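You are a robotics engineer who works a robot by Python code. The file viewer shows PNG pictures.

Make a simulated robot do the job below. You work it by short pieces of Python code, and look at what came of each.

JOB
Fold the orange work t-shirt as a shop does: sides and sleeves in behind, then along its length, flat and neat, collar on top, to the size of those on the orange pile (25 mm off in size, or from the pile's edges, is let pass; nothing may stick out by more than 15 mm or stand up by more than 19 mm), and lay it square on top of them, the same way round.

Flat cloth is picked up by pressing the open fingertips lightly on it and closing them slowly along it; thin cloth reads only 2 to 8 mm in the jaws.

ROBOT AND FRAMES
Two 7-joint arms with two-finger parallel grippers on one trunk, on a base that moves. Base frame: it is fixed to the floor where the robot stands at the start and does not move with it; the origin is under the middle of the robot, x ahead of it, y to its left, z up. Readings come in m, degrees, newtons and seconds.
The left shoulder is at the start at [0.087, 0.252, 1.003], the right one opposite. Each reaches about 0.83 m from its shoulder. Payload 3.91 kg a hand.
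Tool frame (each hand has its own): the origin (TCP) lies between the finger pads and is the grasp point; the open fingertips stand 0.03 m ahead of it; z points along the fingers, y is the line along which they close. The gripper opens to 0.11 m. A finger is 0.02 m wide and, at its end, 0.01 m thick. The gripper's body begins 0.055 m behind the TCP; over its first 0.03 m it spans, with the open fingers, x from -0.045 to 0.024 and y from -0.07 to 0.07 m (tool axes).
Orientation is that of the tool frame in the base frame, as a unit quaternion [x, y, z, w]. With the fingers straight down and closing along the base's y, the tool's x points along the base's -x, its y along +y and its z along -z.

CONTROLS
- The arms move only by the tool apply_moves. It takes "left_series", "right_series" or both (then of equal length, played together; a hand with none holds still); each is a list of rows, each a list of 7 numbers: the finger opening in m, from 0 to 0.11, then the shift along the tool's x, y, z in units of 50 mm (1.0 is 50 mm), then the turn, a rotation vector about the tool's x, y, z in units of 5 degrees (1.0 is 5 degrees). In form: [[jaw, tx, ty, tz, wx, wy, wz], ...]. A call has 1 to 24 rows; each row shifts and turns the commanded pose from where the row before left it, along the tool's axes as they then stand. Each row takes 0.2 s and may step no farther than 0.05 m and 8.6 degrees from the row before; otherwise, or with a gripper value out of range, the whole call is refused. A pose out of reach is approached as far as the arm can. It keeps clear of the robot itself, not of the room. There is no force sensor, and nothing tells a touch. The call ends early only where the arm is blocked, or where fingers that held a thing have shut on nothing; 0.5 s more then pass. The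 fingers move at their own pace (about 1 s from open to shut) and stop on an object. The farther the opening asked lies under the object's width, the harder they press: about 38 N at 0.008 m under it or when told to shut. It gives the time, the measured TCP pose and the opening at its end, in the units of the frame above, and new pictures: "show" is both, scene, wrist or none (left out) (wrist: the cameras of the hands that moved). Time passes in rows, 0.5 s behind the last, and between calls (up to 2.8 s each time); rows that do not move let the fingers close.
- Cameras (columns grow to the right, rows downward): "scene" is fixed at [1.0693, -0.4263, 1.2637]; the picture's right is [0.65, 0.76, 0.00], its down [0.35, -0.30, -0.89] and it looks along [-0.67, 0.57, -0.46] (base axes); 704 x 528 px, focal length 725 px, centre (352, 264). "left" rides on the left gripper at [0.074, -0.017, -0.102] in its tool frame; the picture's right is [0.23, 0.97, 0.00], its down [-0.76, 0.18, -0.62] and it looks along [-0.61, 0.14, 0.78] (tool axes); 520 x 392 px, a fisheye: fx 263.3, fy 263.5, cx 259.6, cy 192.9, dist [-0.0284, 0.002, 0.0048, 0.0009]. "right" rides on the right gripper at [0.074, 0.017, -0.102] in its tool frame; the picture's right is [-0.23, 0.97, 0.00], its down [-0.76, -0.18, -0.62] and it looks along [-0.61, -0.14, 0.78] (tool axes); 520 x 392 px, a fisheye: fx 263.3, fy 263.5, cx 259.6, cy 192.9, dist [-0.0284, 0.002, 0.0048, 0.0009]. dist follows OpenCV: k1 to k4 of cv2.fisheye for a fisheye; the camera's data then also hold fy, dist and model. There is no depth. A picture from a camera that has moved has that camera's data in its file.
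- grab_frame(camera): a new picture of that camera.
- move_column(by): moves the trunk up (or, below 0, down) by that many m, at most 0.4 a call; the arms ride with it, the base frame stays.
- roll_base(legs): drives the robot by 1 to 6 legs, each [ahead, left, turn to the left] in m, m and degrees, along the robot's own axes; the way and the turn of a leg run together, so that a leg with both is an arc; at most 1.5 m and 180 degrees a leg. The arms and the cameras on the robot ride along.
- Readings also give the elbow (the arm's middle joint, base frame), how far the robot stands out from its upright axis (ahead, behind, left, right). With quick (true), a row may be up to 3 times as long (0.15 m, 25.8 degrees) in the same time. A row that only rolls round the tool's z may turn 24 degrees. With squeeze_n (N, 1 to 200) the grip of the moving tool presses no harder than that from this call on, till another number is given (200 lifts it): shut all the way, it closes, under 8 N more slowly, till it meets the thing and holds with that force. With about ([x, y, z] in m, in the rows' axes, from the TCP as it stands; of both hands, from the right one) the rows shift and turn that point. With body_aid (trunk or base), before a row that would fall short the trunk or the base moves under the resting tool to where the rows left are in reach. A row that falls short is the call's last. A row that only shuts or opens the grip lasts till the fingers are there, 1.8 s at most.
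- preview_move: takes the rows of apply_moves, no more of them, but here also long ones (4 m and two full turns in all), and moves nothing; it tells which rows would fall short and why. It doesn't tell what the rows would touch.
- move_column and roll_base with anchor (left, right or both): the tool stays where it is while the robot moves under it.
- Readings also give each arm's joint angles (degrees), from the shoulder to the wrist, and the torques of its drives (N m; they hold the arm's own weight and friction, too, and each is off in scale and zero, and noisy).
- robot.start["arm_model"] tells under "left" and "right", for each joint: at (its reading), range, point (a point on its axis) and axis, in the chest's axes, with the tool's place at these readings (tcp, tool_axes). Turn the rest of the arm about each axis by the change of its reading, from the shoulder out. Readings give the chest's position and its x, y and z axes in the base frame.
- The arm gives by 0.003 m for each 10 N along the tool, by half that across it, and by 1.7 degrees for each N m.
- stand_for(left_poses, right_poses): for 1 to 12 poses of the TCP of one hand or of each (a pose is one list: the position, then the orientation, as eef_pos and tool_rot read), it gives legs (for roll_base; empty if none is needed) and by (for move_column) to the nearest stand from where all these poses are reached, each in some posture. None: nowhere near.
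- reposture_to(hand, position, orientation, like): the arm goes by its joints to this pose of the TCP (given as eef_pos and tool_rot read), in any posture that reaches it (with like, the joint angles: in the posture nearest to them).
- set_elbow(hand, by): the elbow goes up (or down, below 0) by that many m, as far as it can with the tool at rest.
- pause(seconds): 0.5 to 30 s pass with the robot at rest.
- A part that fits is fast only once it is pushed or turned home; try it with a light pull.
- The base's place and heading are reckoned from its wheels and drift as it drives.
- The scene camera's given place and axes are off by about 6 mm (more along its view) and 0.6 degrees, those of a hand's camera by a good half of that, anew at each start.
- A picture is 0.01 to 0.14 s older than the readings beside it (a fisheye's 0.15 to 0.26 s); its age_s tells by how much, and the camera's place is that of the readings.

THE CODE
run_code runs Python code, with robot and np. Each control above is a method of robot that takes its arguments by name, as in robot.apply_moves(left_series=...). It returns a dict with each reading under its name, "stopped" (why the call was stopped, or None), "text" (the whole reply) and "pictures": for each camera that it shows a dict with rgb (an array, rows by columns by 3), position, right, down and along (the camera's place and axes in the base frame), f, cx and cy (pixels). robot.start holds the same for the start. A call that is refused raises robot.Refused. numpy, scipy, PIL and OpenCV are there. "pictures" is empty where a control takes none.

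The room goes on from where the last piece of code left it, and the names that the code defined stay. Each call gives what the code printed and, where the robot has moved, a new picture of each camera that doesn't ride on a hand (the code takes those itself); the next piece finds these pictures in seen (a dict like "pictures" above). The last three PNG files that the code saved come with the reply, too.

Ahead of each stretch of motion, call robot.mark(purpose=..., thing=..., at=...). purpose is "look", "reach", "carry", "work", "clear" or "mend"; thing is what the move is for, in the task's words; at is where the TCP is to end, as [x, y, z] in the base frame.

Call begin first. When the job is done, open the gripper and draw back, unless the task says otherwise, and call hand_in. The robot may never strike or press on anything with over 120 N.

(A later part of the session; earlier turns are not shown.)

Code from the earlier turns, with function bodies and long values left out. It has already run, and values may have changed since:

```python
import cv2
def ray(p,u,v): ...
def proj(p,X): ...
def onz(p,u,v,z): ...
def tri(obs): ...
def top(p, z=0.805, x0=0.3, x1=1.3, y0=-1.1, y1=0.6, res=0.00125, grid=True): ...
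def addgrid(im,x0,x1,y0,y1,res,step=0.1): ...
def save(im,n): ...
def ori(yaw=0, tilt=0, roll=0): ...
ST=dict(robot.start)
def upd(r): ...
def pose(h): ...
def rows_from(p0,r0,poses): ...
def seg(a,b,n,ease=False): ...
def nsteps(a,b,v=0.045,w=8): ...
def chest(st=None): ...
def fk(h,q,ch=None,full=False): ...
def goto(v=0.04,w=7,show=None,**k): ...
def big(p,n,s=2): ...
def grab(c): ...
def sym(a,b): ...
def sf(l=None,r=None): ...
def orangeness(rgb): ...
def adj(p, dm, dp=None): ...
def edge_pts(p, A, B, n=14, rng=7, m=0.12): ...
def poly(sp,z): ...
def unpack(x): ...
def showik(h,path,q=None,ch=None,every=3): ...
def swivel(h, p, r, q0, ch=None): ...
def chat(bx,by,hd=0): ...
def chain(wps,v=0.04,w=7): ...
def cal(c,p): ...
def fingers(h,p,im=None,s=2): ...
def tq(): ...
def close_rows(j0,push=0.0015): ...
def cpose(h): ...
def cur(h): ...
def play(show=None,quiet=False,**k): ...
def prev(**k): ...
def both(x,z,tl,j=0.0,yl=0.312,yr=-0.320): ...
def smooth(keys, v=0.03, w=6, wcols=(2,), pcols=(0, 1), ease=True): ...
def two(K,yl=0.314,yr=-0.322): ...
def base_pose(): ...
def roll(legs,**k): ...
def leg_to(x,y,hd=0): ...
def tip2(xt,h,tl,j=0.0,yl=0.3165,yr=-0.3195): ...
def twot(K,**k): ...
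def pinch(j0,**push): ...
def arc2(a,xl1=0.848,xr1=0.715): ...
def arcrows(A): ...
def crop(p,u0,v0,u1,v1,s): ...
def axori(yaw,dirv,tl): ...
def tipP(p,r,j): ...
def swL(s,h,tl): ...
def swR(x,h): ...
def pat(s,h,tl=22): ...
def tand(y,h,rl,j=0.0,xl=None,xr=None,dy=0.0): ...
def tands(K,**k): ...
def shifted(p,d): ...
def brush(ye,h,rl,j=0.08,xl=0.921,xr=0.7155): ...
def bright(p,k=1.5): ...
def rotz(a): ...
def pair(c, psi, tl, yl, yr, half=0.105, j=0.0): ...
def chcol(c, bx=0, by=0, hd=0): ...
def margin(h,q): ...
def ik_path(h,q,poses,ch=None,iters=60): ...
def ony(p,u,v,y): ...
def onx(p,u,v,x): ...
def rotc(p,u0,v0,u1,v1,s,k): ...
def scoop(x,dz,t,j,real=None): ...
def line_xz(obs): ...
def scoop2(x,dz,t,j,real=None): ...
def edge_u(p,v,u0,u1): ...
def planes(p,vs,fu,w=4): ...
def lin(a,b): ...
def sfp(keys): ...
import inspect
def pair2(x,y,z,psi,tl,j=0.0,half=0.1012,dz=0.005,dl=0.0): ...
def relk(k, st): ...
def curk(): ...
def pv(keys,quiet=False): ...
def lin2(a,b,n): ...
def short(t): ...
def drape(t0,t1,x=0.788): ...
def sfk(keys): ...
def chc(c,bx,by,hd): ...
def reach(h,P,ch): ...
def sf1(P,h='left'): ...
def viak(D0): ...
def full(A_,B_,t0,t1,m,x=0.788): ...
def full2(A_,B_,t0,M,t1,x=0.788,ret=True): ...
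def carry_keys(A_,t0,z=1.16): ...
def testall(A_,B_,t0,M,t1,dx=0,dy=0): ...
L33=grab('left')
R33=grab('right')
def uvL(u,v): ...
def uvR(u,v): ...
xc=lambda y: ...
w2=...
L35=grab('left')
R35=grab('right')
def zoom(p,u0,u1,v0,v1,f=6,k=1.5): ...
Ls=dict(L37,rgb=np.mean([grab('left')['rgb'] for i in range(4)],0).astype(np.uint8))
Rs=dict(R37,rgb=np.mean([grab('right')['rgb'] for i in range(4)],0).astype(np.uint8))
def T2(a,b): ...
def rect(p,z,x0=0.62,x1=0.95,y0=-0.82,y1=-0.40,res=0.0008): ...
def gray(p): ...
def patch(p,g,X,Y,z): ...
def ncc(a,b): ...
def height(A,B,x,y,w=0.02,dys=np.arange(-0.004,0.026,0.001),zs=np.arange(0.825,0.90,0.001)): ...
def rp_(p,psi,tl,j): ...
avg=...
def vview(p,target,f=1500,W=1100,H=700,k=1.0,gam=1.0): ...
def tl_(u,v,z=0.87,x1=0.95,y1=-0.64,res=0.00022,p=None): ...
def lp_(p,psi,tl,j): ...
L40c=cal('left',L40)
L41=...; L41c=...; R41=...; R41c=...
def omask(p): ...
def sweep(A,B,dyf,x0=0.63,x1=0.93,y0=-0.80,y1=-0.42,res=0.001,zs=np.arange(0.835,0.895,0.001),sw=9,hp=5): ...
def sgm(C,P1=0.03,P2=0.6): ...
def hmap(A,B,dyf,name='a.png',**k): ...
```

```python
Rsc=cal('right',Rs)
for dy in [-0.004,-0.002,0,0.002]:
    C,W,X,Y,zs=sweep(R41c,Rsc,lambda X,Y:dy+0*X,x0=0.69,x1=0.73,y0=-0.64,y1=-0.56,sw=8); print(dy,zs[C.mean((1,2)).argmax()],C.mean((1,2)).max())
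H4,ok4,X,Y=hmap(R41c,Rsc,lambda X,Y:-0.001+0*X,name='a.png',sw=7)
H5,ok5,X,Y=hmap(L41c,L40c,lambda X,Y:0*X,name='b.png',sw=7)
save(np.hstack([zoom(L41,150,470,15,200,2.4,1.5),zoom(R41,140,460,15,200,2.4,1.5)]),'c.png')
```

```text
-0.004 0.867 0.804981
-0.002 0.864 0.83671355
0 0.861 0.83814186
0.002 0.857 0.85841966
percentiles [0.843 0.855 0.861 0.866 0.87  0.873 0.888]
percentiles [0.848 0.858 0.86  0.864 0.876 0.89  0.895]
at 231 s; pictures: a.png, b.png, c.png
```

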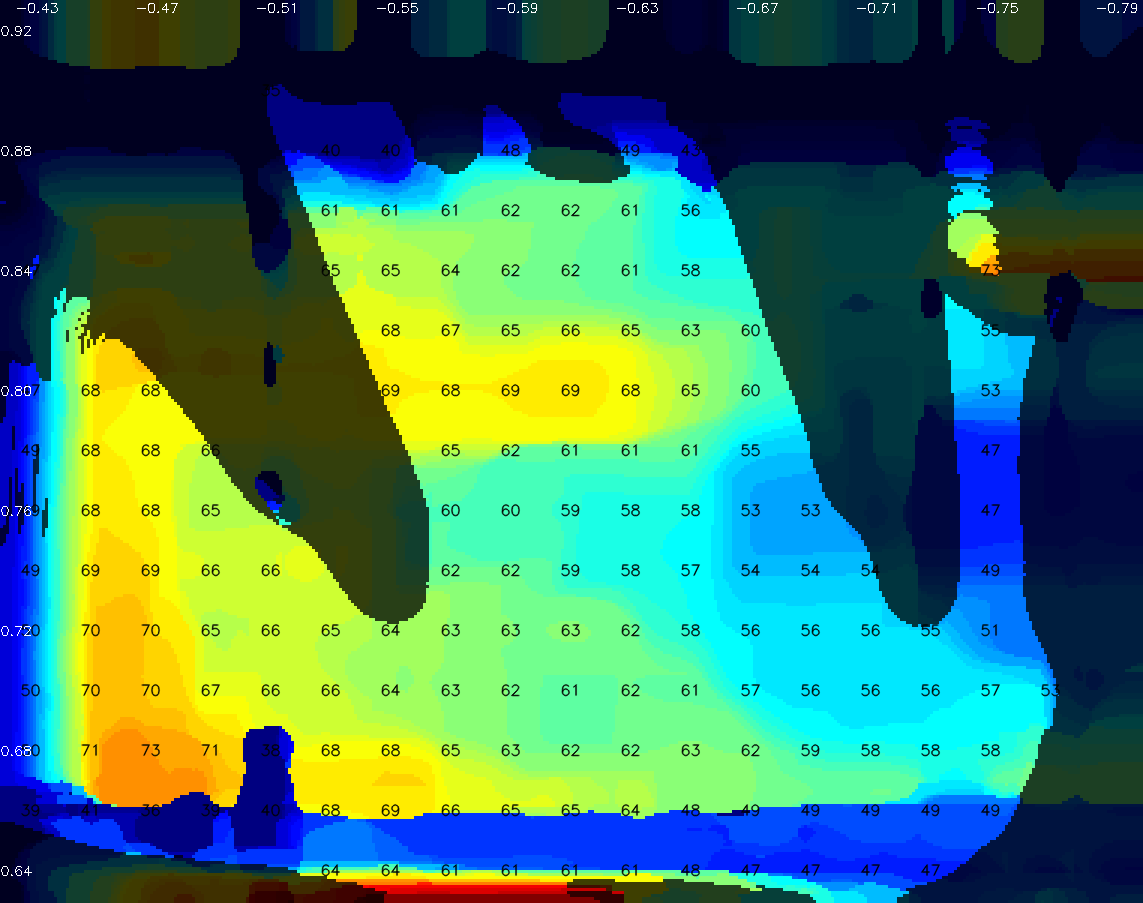

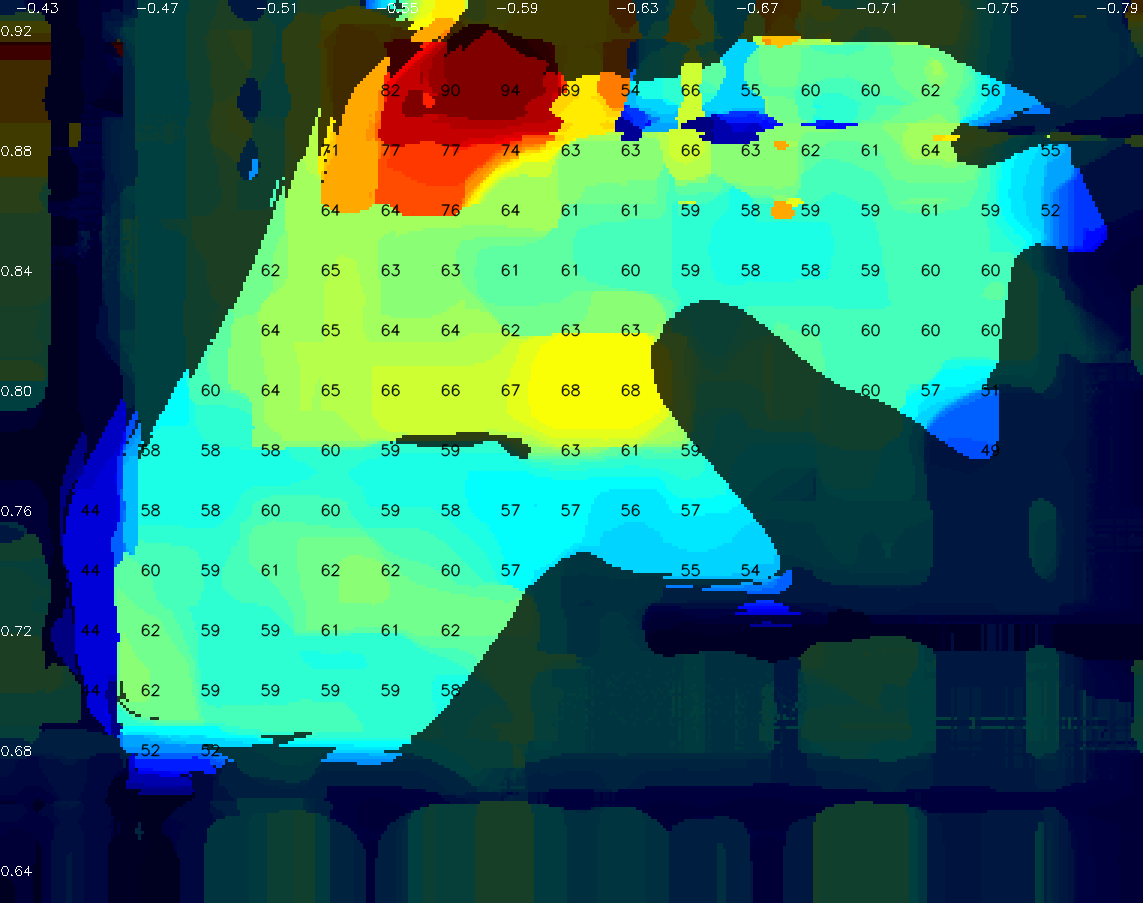

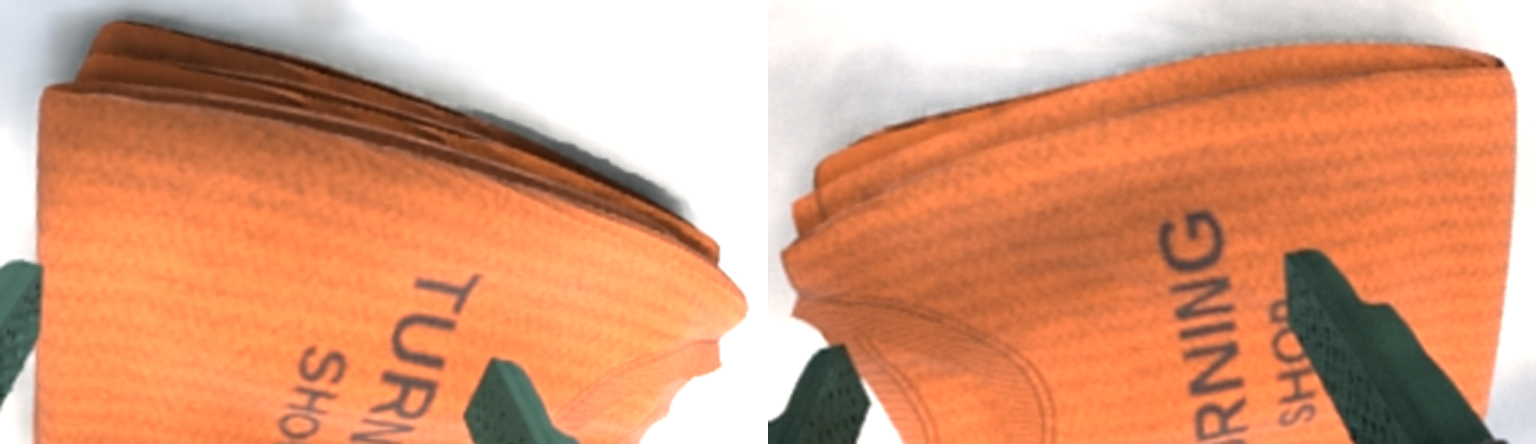

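```python
for A,B,nm in [(L33,R33,'33'),(L35,R35,'35')]:
    A=cal('left',A);B=cal('right',B)
    for (x,y,w) in [(0.78,-0.60,0.05),(0.78,-0.56,0.03),(0.78,-0.71,0.04),(0.78,-0.755,0.03)]:
        print(nm,x,y,height(A,B,x,y,w=w,dys=np.arange(0.004,0.022,0.002),zs=np.arange(0.81,0.86,0.002)))
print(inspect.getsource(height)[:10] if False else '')
print('packet fold far corner',tri([(L41c,(250+2)/1.5,80/1.5),(cal('left',Ls),20/1.5,92/1.5)]))
print('pile2 fold far corner',tri([(L41c,(275)/1.5,58/1.5),(cal('left',Ls),44/1.5,70/1.5)]))
print('pile1 fold far corner',tri([(L41c,(290)/1.5,39/1.5),(cal('left',Ls),60/1.5,53/1.5)]))
```

```text
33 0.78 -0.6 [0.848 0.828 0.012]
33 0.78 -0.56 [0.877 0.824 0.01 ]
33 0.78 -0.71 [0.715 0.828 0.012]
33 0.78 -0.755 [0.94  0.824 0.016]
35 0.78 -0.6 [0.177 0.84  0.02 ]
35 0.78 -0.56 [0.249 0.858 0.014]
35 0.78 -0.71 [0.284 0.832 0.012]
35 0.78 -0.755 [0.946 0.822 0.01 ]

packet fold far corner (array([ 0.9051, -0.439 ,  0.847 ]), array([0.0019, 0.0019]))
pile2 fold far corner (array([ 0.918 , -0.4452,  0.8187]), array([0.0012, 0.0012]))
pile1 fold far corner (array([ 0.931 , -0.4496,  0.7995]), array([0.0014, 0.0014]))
at 231 s; pictures: none, as the robot has not moved
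```

```python
R41=avg('right',10); R41c=cal('right',R41); L41=avg('left',10); L41c=cal('left',L41)
def strip(p,z,x0,x1,y0=-0.80,y1=-0.42,res=0.0003,k=2.2):
    im=top(p,z,x0,x1,y0,y1,res,grid=False).astype(np.float32); g=im[...,0]*0.7+im[...,1]*0.3
    m=np.median(g); im=np.clip(128+(g-m)*k,0,255).astype(np.uint8); im=np.dstack([im]*3).copy()
    for x in np.arange(np.ceil(x0*100)/100,x1,0.01):
        v=int((x1-x)/res); cv2.line(im,(0,v),(25,v),(255,0,0),1); cv2.putText(im,'%.2f'%x,(28,v+4),cv2.FONT_HERSHEY_SIMPLEX,0.4,(255,0,0),1)
    for y in np.arange(-0.45,y0,-0.05):
        u=int((y1-y)/res); cv2.putText(im,'%.2f'%y,(u-15,12),cv2.FONT_HERSHEY_SIMPLEX,0.4,(255,0,0),1); cv2.line(im,(u,14),(u,24),(255,0,0),1)
    return im
save(np.vstack([strip(R41c,0.85,0.62,0.70),strip(Rsc,0.85,0.62,0.70),strip(L41c,0.857,0.87,0.95),strip(L40c,0.857,0.87,0.95)]),'a.png'); print(R41c['position'],L41c['position'],L40c['position'])
```

```text
[ 0.60315235 -0.62770752  1.09991936] [ 0.94892094 -0.51354876  1.09030546] [ 0.93610904 -0.74862946  1.03080679]
at 231 s; pictures: a.png
```

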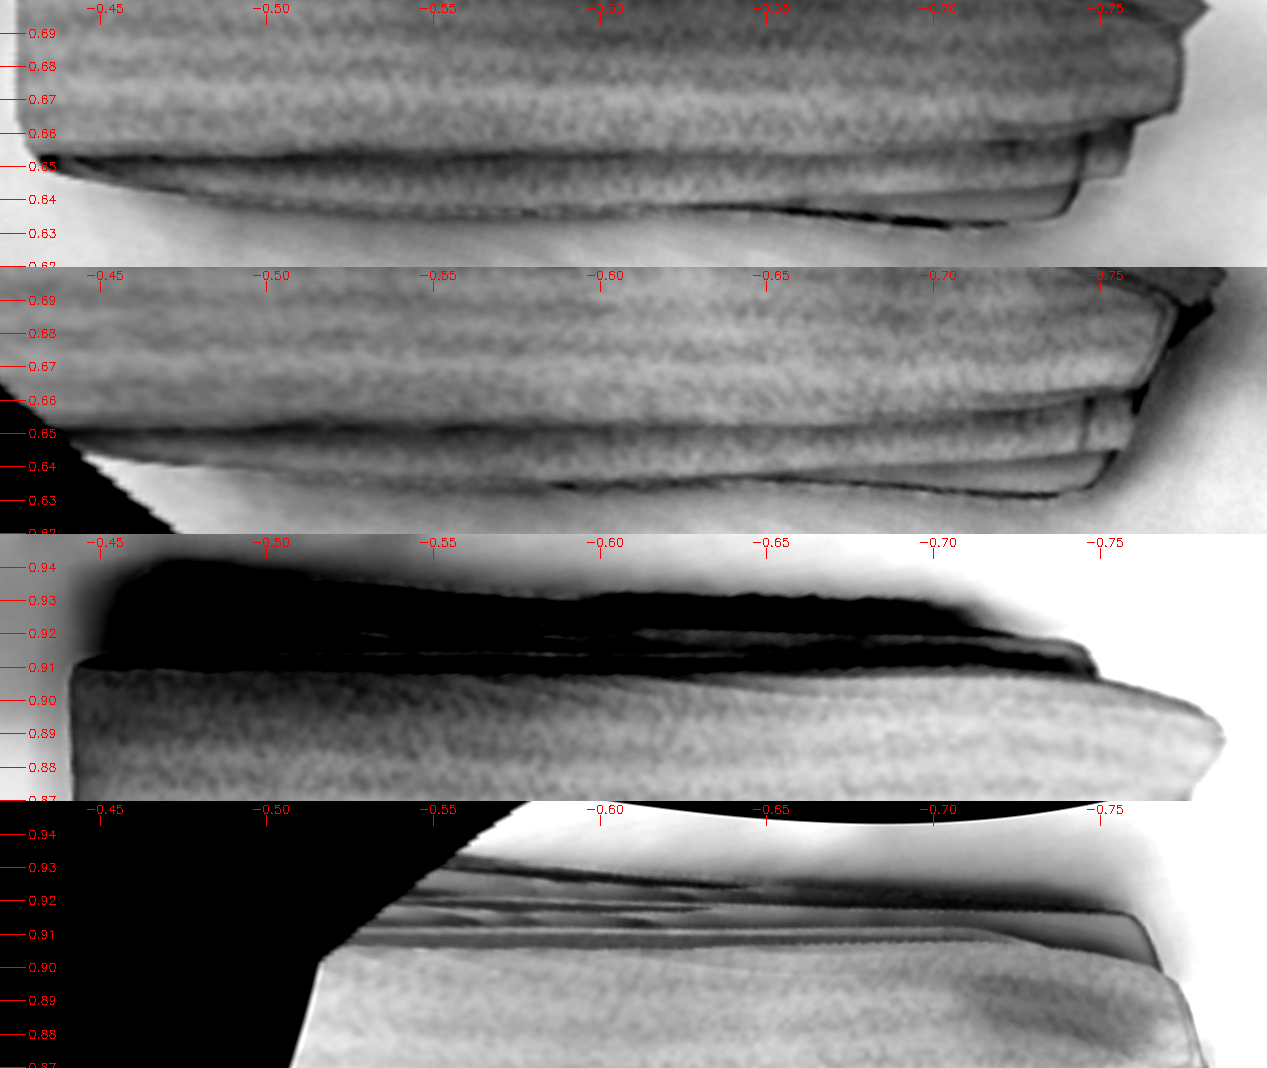

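```python
def side_path(y,j,x=0.617,z=0.863):
    kk=smooth([[*cur('right')[0],-92,0,0.11],[0.628,(y-0.645)/2-0.01,0.945,-91,0,(0.11+j)/2],[x,y,0.895,-90.5,0,j],[x,y,z,-90.5,0,j]],v=0.018,w=6,wcols=(3,4),pcols=(0,1,2))
    return [rp_(k[:3],k[3],k[4],k[5]) for k in kk]
for y in [-0.572,-0.59,-0.61]:
    pth=side_path(y,0.07); print(y,len(pth)); r=prev(right=pth+[rp_((0.64,y,0.863),-90.5,0,0.07)])
showik('right',side_path(-0.572,0.07),every=5)
```

```text
-0.572 12
every row is in reach
-0.59 11
every row is in reach
-0.61 11
every row is in reach
right 0 [ 0.666 -0.643  0.988] [ 117.   -7. -102.   89.   98.  -77.   65.] elbow [ 0.504 -0.898  1.241] err 0.0002
right 5 [ 0.625 -0.609  0.935] [ 113.  -10. -107.   95.   92.  -72.   74.] elbow [ 0.512 -0.881  1.217] err 0.0
right 10 [ 0.617 -0.572  0.874] [ 106.  -17. -112.   89.   88.  -68.   77.] elbow [ 0.52  -0.842  1.178] err 0.0002
right 11 [ 0.617 -0.572  0.863] [ 105.  -18. -113.   88.   87.  -68.   77.] elbow [ 0.519 -0.84   1.172] err 0.0002
at 231 s; pictures: scene
```

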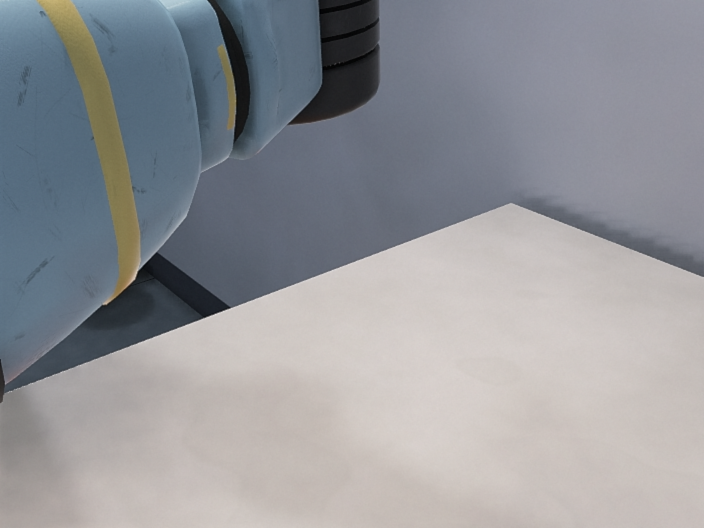

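```python
pth=side_path(-0.572,0.07,x=0.615,z=0.865)
robot.mark(purpose='reach',thing='near side of the folded orange work t-shirt',at=[0.615,-0.572,0.865])
play(right=pth)
R42=avg('right',6); R42c=cal('right',R42); big(R42,'a.png')
V42=vview(R42c,(0.645,-0.572,0.84),800,1200,600,k=1.2,gam=0.8); save(V42['rgb'],'b.png'); print(R42c['position'])
```

```text
right at [ 0.6154 -0.5711  0.8649] err mm [ 0.4  0.9 -0.1] rot err 0.4 open 0.0711 q [104.5, -17.3, -112.5, 88.9, 85.5, -68.7, 77.3] elbow [0.519, -0.8421, 1.1679]
t 234.4 chest [0.3055, -0.5642, 1.2105] []
[ 0.54270438 -0.55578157  0.96952753]
at 234 s; pictures: scene, a.png, b.png
```

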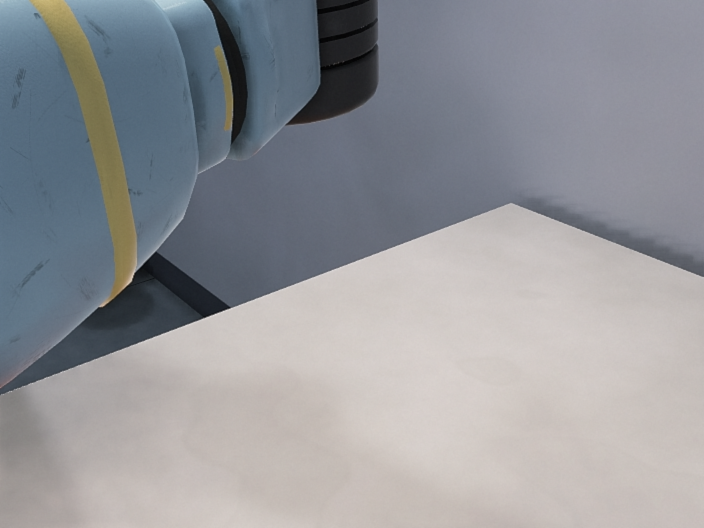

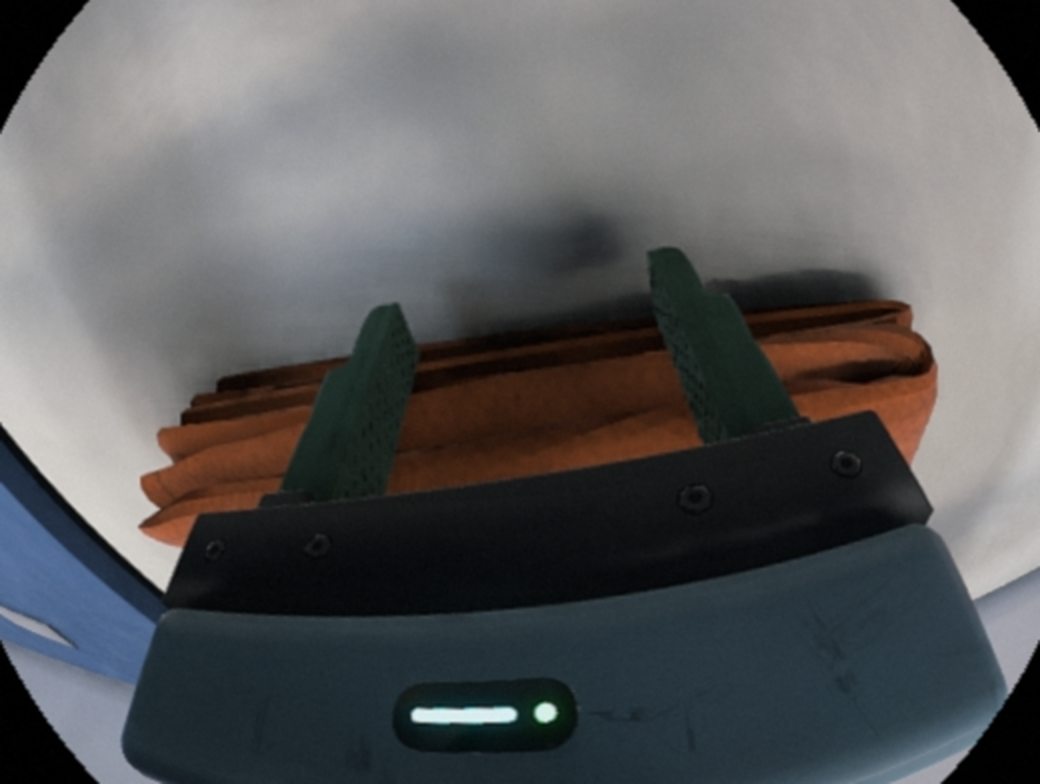

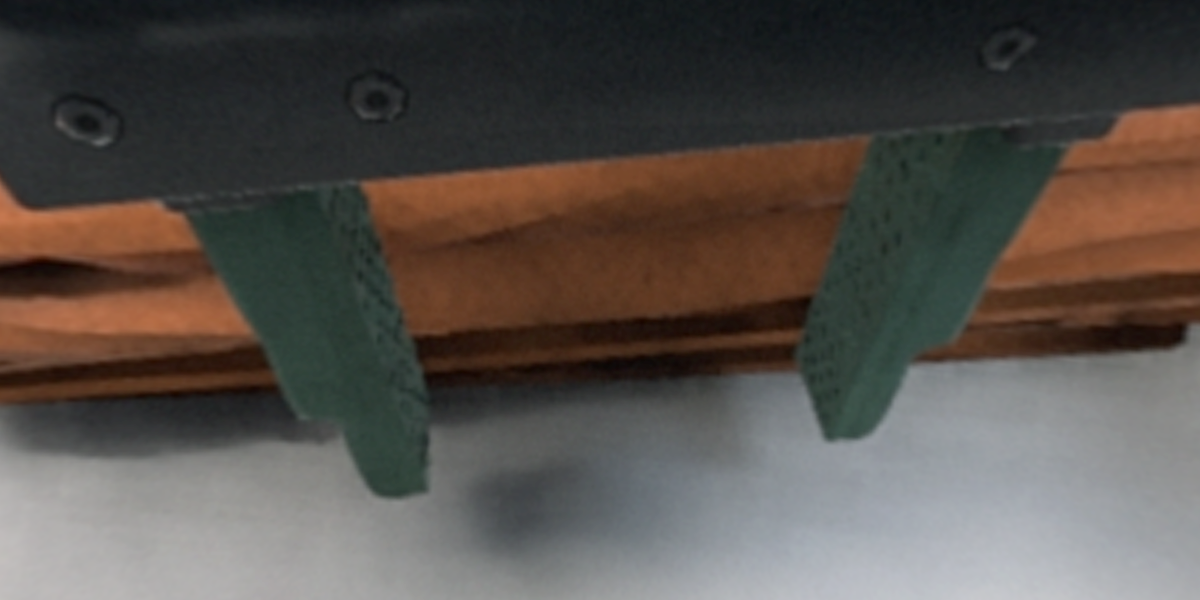

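```python
def elev(p,x,y0=-0.80,y1=-0.42,z0=0.79,z1=0.885,res=0.0003,k=1.6,gam=0.7):
    ys=np.arange(y1,y0,-res); zs=np.arange(z1,z0,-res); Z,Y=np.meshgrid(zs,ys,indexing='ij')
    u,v=proj(p,np.stack([np.full_like(Y,x),Y,Z],-1)); im=cv2.remap(p['rgb'],u.astype(np.float32),v.astype(np.float32),cv2.INTER_CUBIC)
    im=(np.clip(im/255*k,0,1)**gam*255).astype(np.uint8).copy()
    for z in np.arange(np.ceil(z0*100)/100,z1,0.01):
        v=int((z1-z)/res); cv2.line(im,(0,v),(im.shape[1],v),(0,255,255),1) if round(z*100)%2==0 else None; cv2.putText(im,'%.2f'%z,(2,v-2),cv2.FONT_HERSHEY_SIMPLEX,0.4,(0,0,255),1)
    for y in np.arange(-0.45,y0,-0.05):
        u=int((y1-y)/res); cv2.putText(im,'%.2f'%y,(u-15,12),cv2.FONT_HERSHEY_SIMPLEX,0.4,(255,255,0),1); cv2.line(im,(u,14),(u,24),(255,255,0),1)
    return im
save(np.vstack([elev(R42c,0.639),elev(R42c,0.655)]),'a.png')
```

```text
at 234 s; pictures: a.png
```

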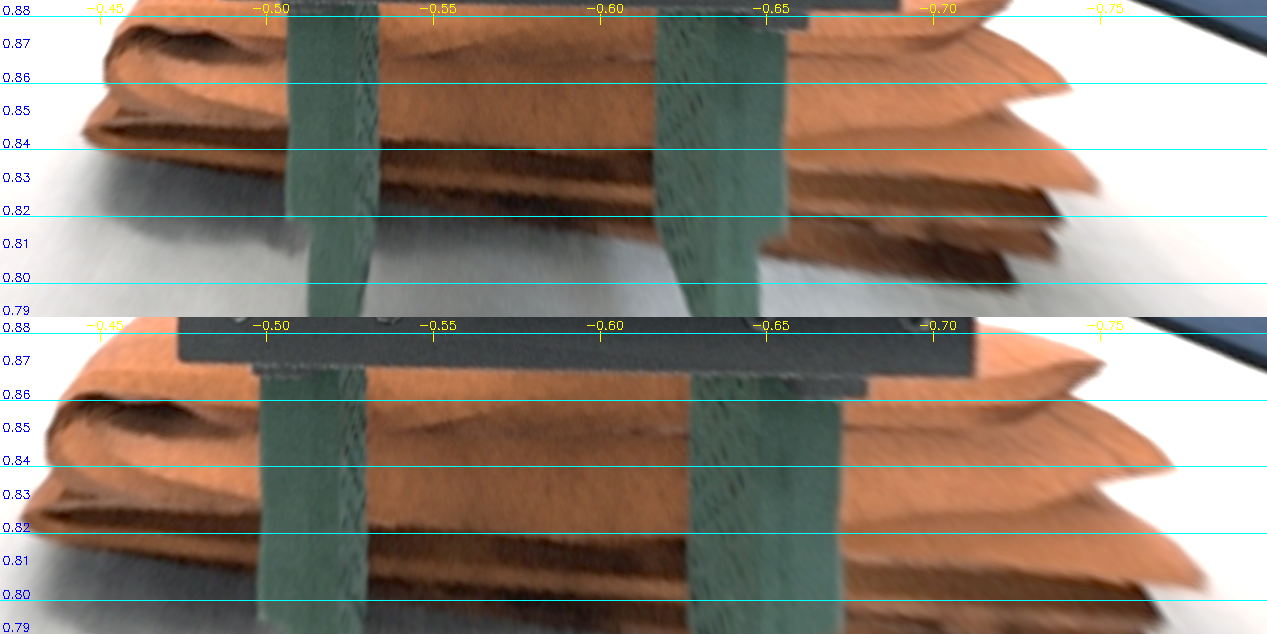

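```python
robot.mark(purpose='work',thing='near side of the folded orange work t-shirt',at=[0.640,-0.572,0.866])
goto(right=rp_((0.640,-0.572,0.866),-90.5,0,0.07),v=0.0055)
R43=avg('right',6); R43c=cal('right',R43); L43=avg('left',4); L43c=cal('left',L43); big(R43,'a.png')
save(np.vstack([elev(R43c,0.648),top(R43c,0.846,0.60,0.70,-0.80,-0.42,0.0003)[:,:1267]]),'b.png')
save(np.vstack([strip(L41c,0.857,0.87,0.95,k=1.2),strip(L43c,0.857,0.87,0.95,k=1.2)]),'c.png')
```

```text
right at [ 0.6398 -0.5719  0.8663] err mm [-0.2  0.1  0.3] rot err 0.3 open 0.068 q [101.3, -17.7, -109.4, 82.7, 84.5, -72.4, 71.7] elbow [0.5169, -0.838, 1.153]
t 236.3 chest [0.3055, -0.5642, 1.2102] []
at 237 s; pictures: scene, a.png, b.png, c.png
```

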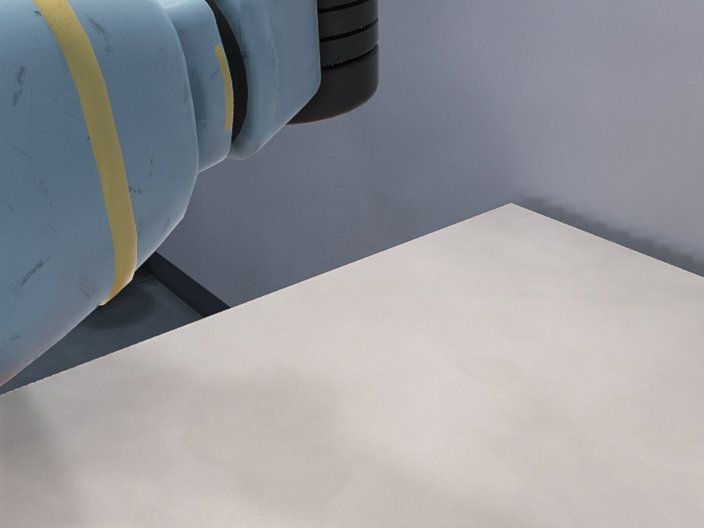

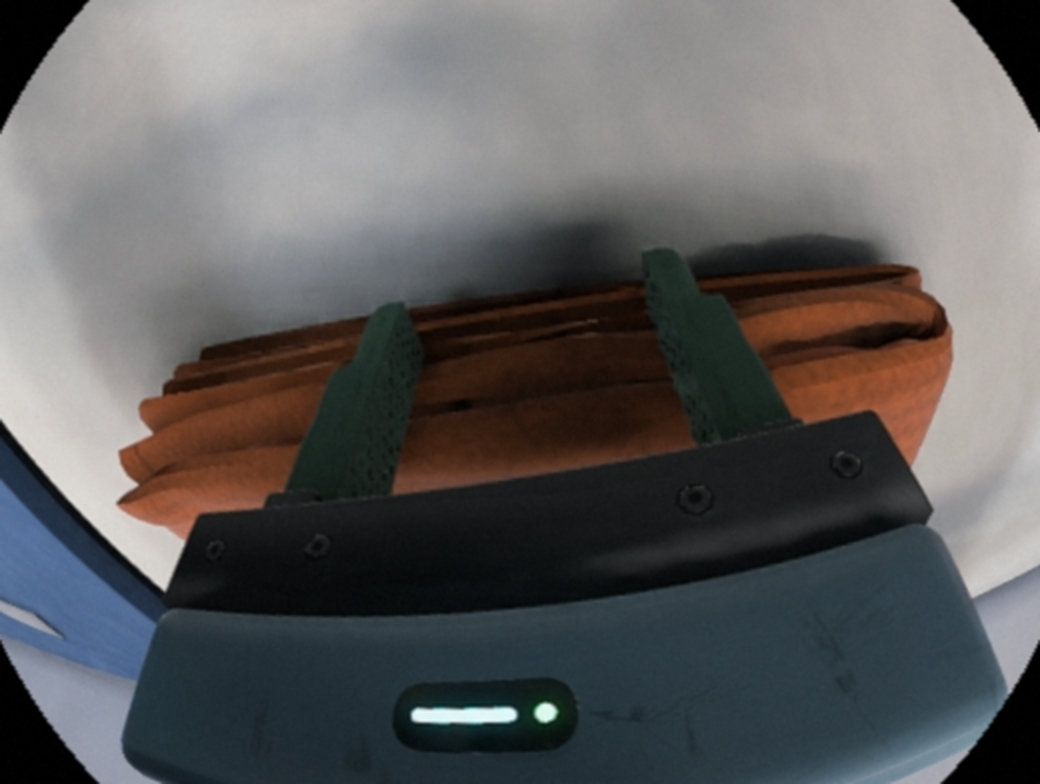

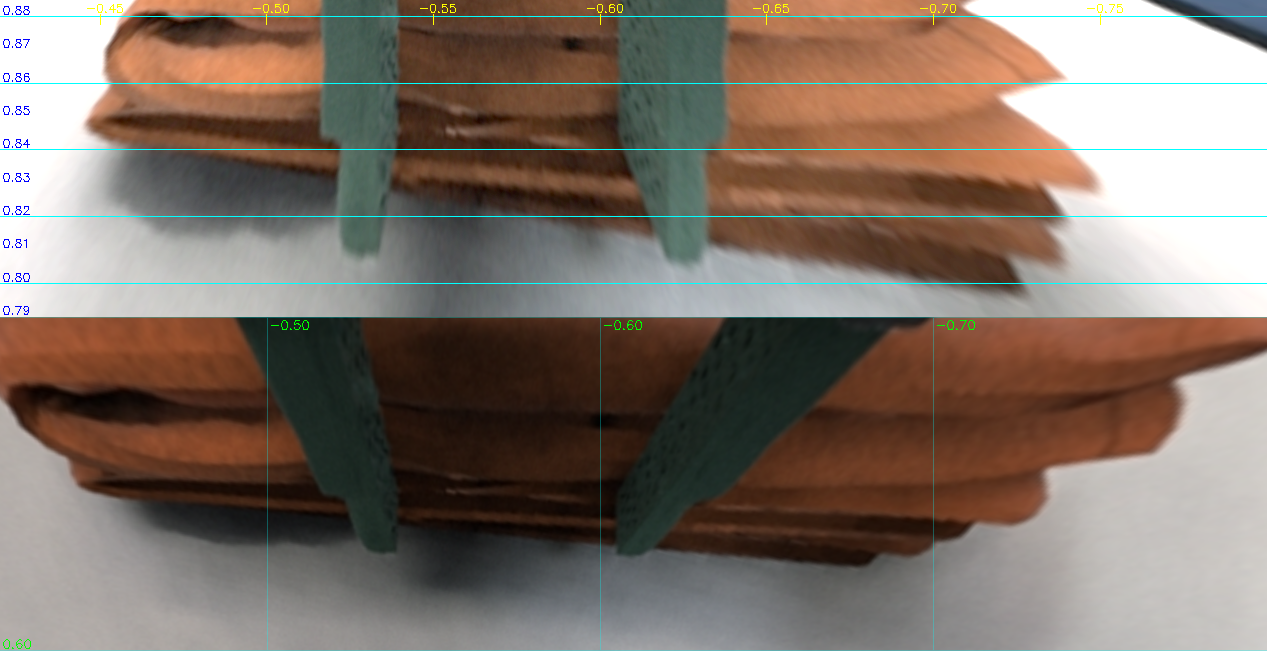

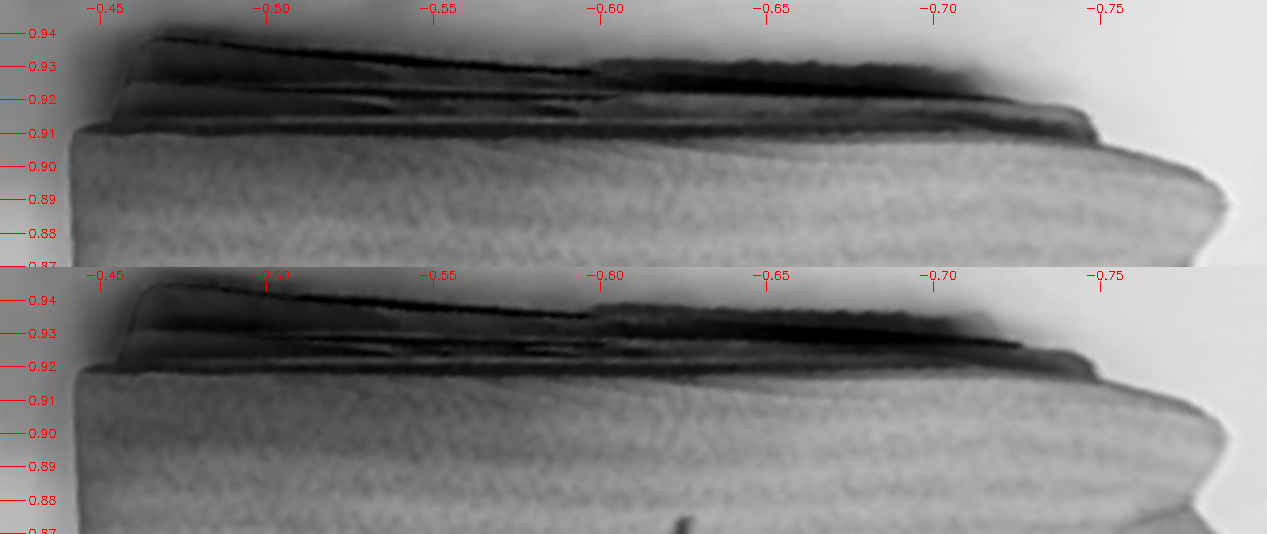

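```python
print(L41c['position'],L43c['position'],L41c['along'].round(4),L43c['along'].round(4),ST['robot x, y, heading'])
g1,g2=gray(L41),gray(L43)
d=np.dstack([g1,g2,g2]); save(cv2.resize(np.clip(d*1.3,0,255).astype(np.uint8),None,fx=2.5,fy=2.5,interpolation=cv2.INTER_CUBIC),'a.png')
a=top(R42c,0.815,0.56,0.72,-0.82,-0.40,0.0004,grid=False).mean(2); b=top(R43c,0.815,0.56,0.72,-0.82,-0.40,0.0004,grid=False).mean(2)
save(np.clip(np.dstack([a,b,b])*1.5,0,255).astype(np.uint8),'b.png')
```

```text
[ 0.94892094 -0.51354876  1.09030546] [ 0.94892052 -0.51454406  1.09040562] [-0.6058 -0.1296 -0.785 ] [-0.6059 -0.1288 -0.785 ] [0.2866, -0.5542, -31.4]
at 237 s; pictures: a.png, b.png
```

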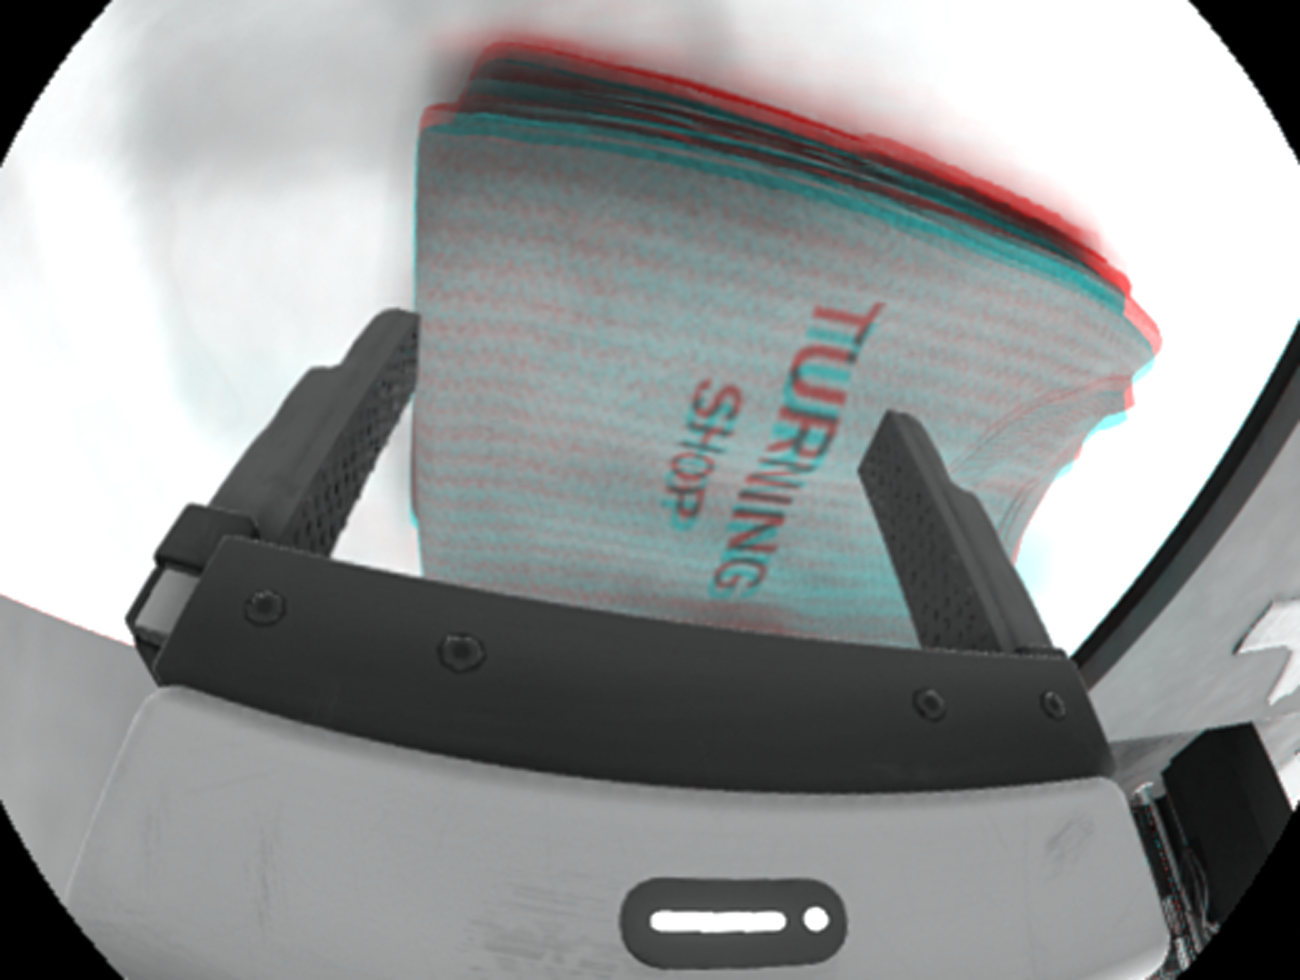

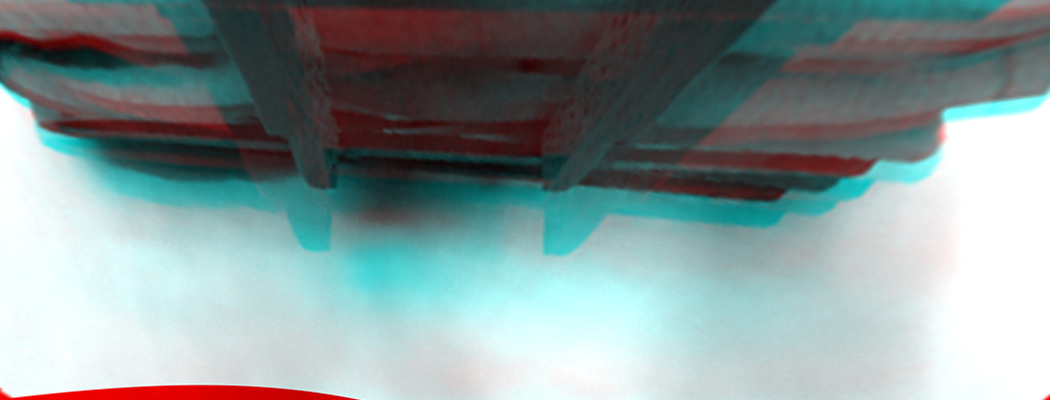

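```python
kk=smooth([[0.640,-0.572,0.866,-90.5,0,0.07],[0.630,-0.572,0.873,-90.5,0,0.07],[0.633,-0.58,0.91,-91,0,0.085],[0.685,-0.62,0.965,-92,0,0.11]],v=0.016,w=6,wcols=(3,4),pcols=(0,1,2))
pth=[rp_(k[:3],k[3],k[4],k[5]) for k in kk]; r=prev(right=pth)
if 'every row' in r['text']:
    robot.mark(purpose='clear',thing='near side of the folded orange work t-shirt',at=[0.685,-0.62,0.965])
    play(right=pth)
    R44=avg('right',10); R44c=cal('right',R44); L44=avg('left',6); L44c=cal('left',L44); print(R44c['position'])
    save(np.vstack([strip(R41c,0.85,0.62,0.70),strip(R44c,0.85,0.62,0.70),strip(L44c,0.857,0.87,0.95,k=1.2)]),'a.png'); w2(L44,R44)
```

```text
every row is in reach
right at [ 0.6857 -0.6194  0.9651] err mm [0.7 0.6 0.1] rot err 0.2 open 0.1098 q [109.9, -11.8, -99.4, 81.3, 92.4, -80.5, 63.5] elbow [0.5139, -0.872, 1.2039]
t 239.2 chest [0.3057, -0.5642, 1.2102] []
[ 0.61387251 -0.60280535  1.0700182 ]
at 239 s; pictures: scene, a.png, w.png
```

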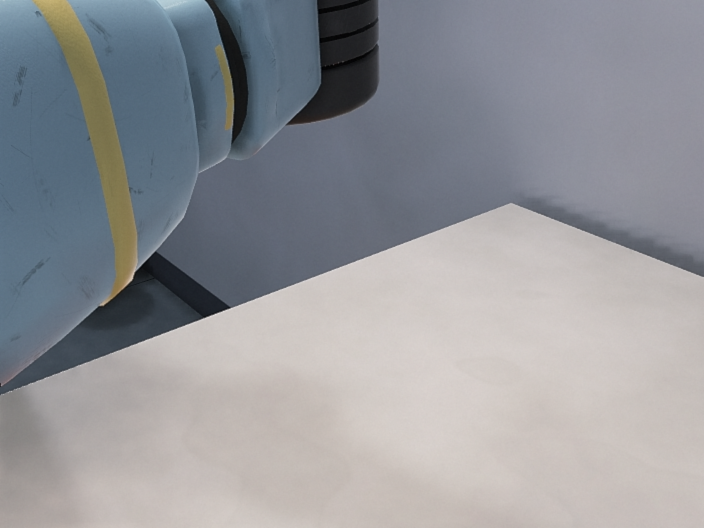

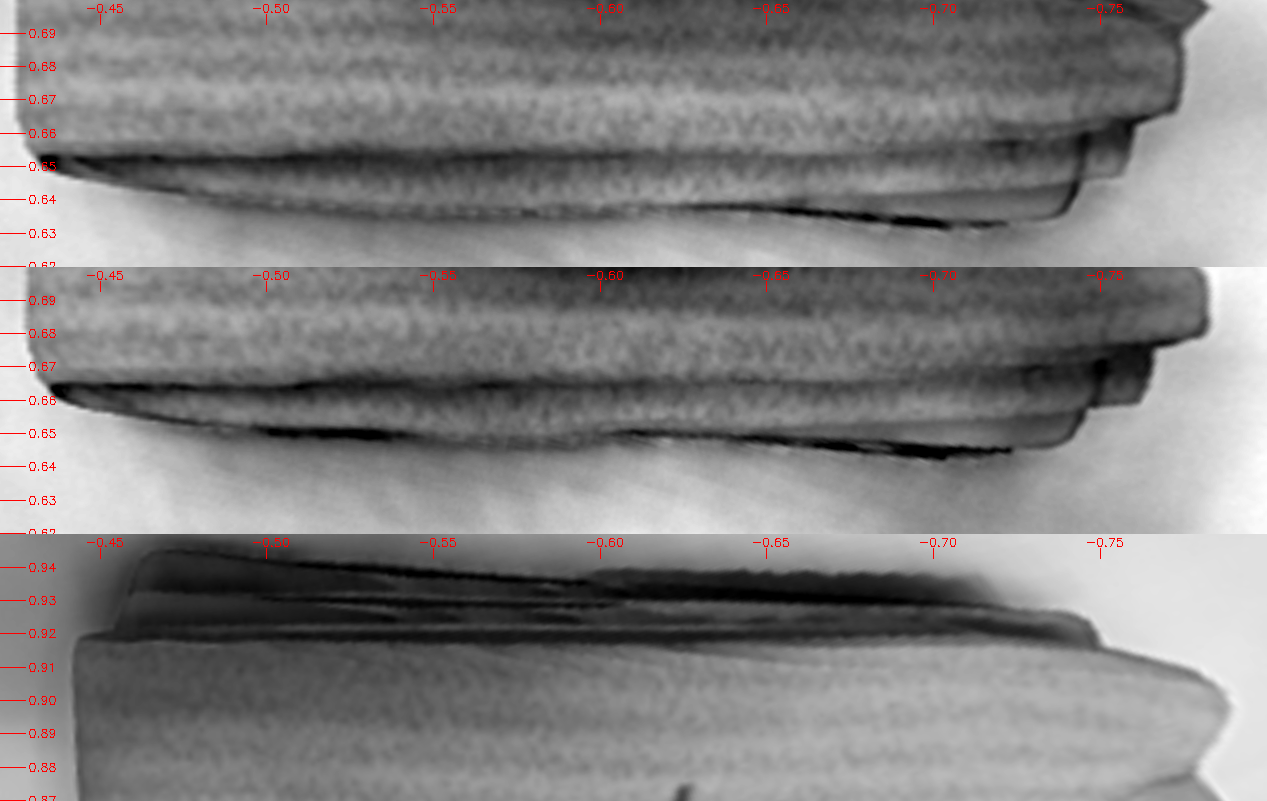

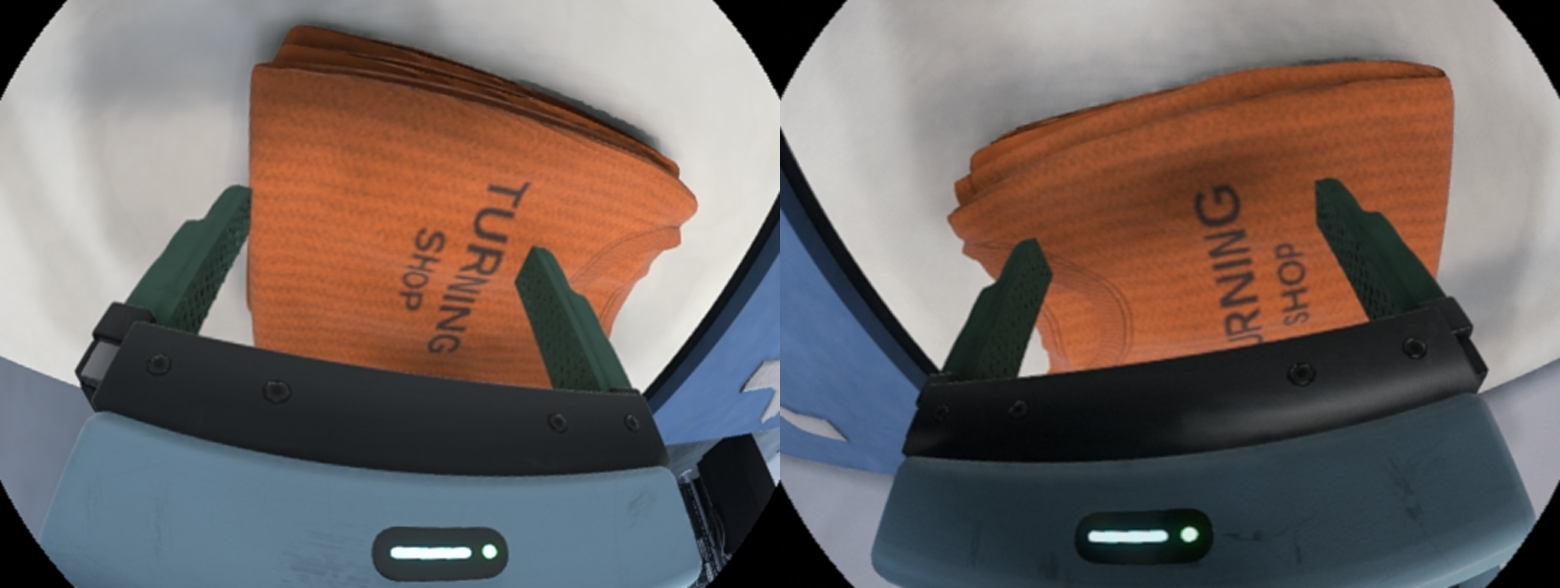

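```python
yN=-0.577
kk=smooth([[*cur('right')[0],-92,0,0.11],[0.640,-0.59,0.925,-91,0,0.045],[0.627,yN,0.885,-90.5,0,0.018],[0.629,yN,0.8712,-90.5,0,0.018]],v=0.016,w=6,wcols=(3,4),pcols=(0,1,2))
pth=[rp_(k[:3],k[3],k[4],k[5]) for k in kk]; push=seg(pth[-1],rp_((0.646,yN,0.8712),-90.5,0,0.018),4,True)
r=prev(right=pth+push)
if 'every row' in r['text']:
    robot.mark(purpose='work',thing='near side of the folded orange work t-shirt',at=[0.646,yN,0.8712])
    play(right=pth+[pth[-1]]+push)
    R45=avg('right',6); R45c=cal('right',R45); L45=avg('left',4); L45c=cal('left',L45); big(R45,'a.png')
    save(np.vstack([strip(L44c,0.857,0.87,0.95,k=1.2),strip(L45c,0.857,0.87,0.95,k=1.2)]),'c.png')
    save(np.vstack([elev(R45c,0.656),top(R45c,0.846,0.60,0.70,-0.80,-0.42,0.0003)[:,:1267]]),'b.png')
```

```text
every row is in reach
right at [ 0.6462 -0.5773  0.8712] err mm [ 0.2 -0.3  0. ] rot err 0.2 open 0.0182 q [101.1, -17.0, -108.7, 82.0, 84.7, -72.7, 70.2] elbow [0.5161, -0.841, 1.1552]
t 242.6 chest [0.3051, -0.5638, 1.2119] []
at 243 s; pictures: scene, a.png, c.png, b.png
```

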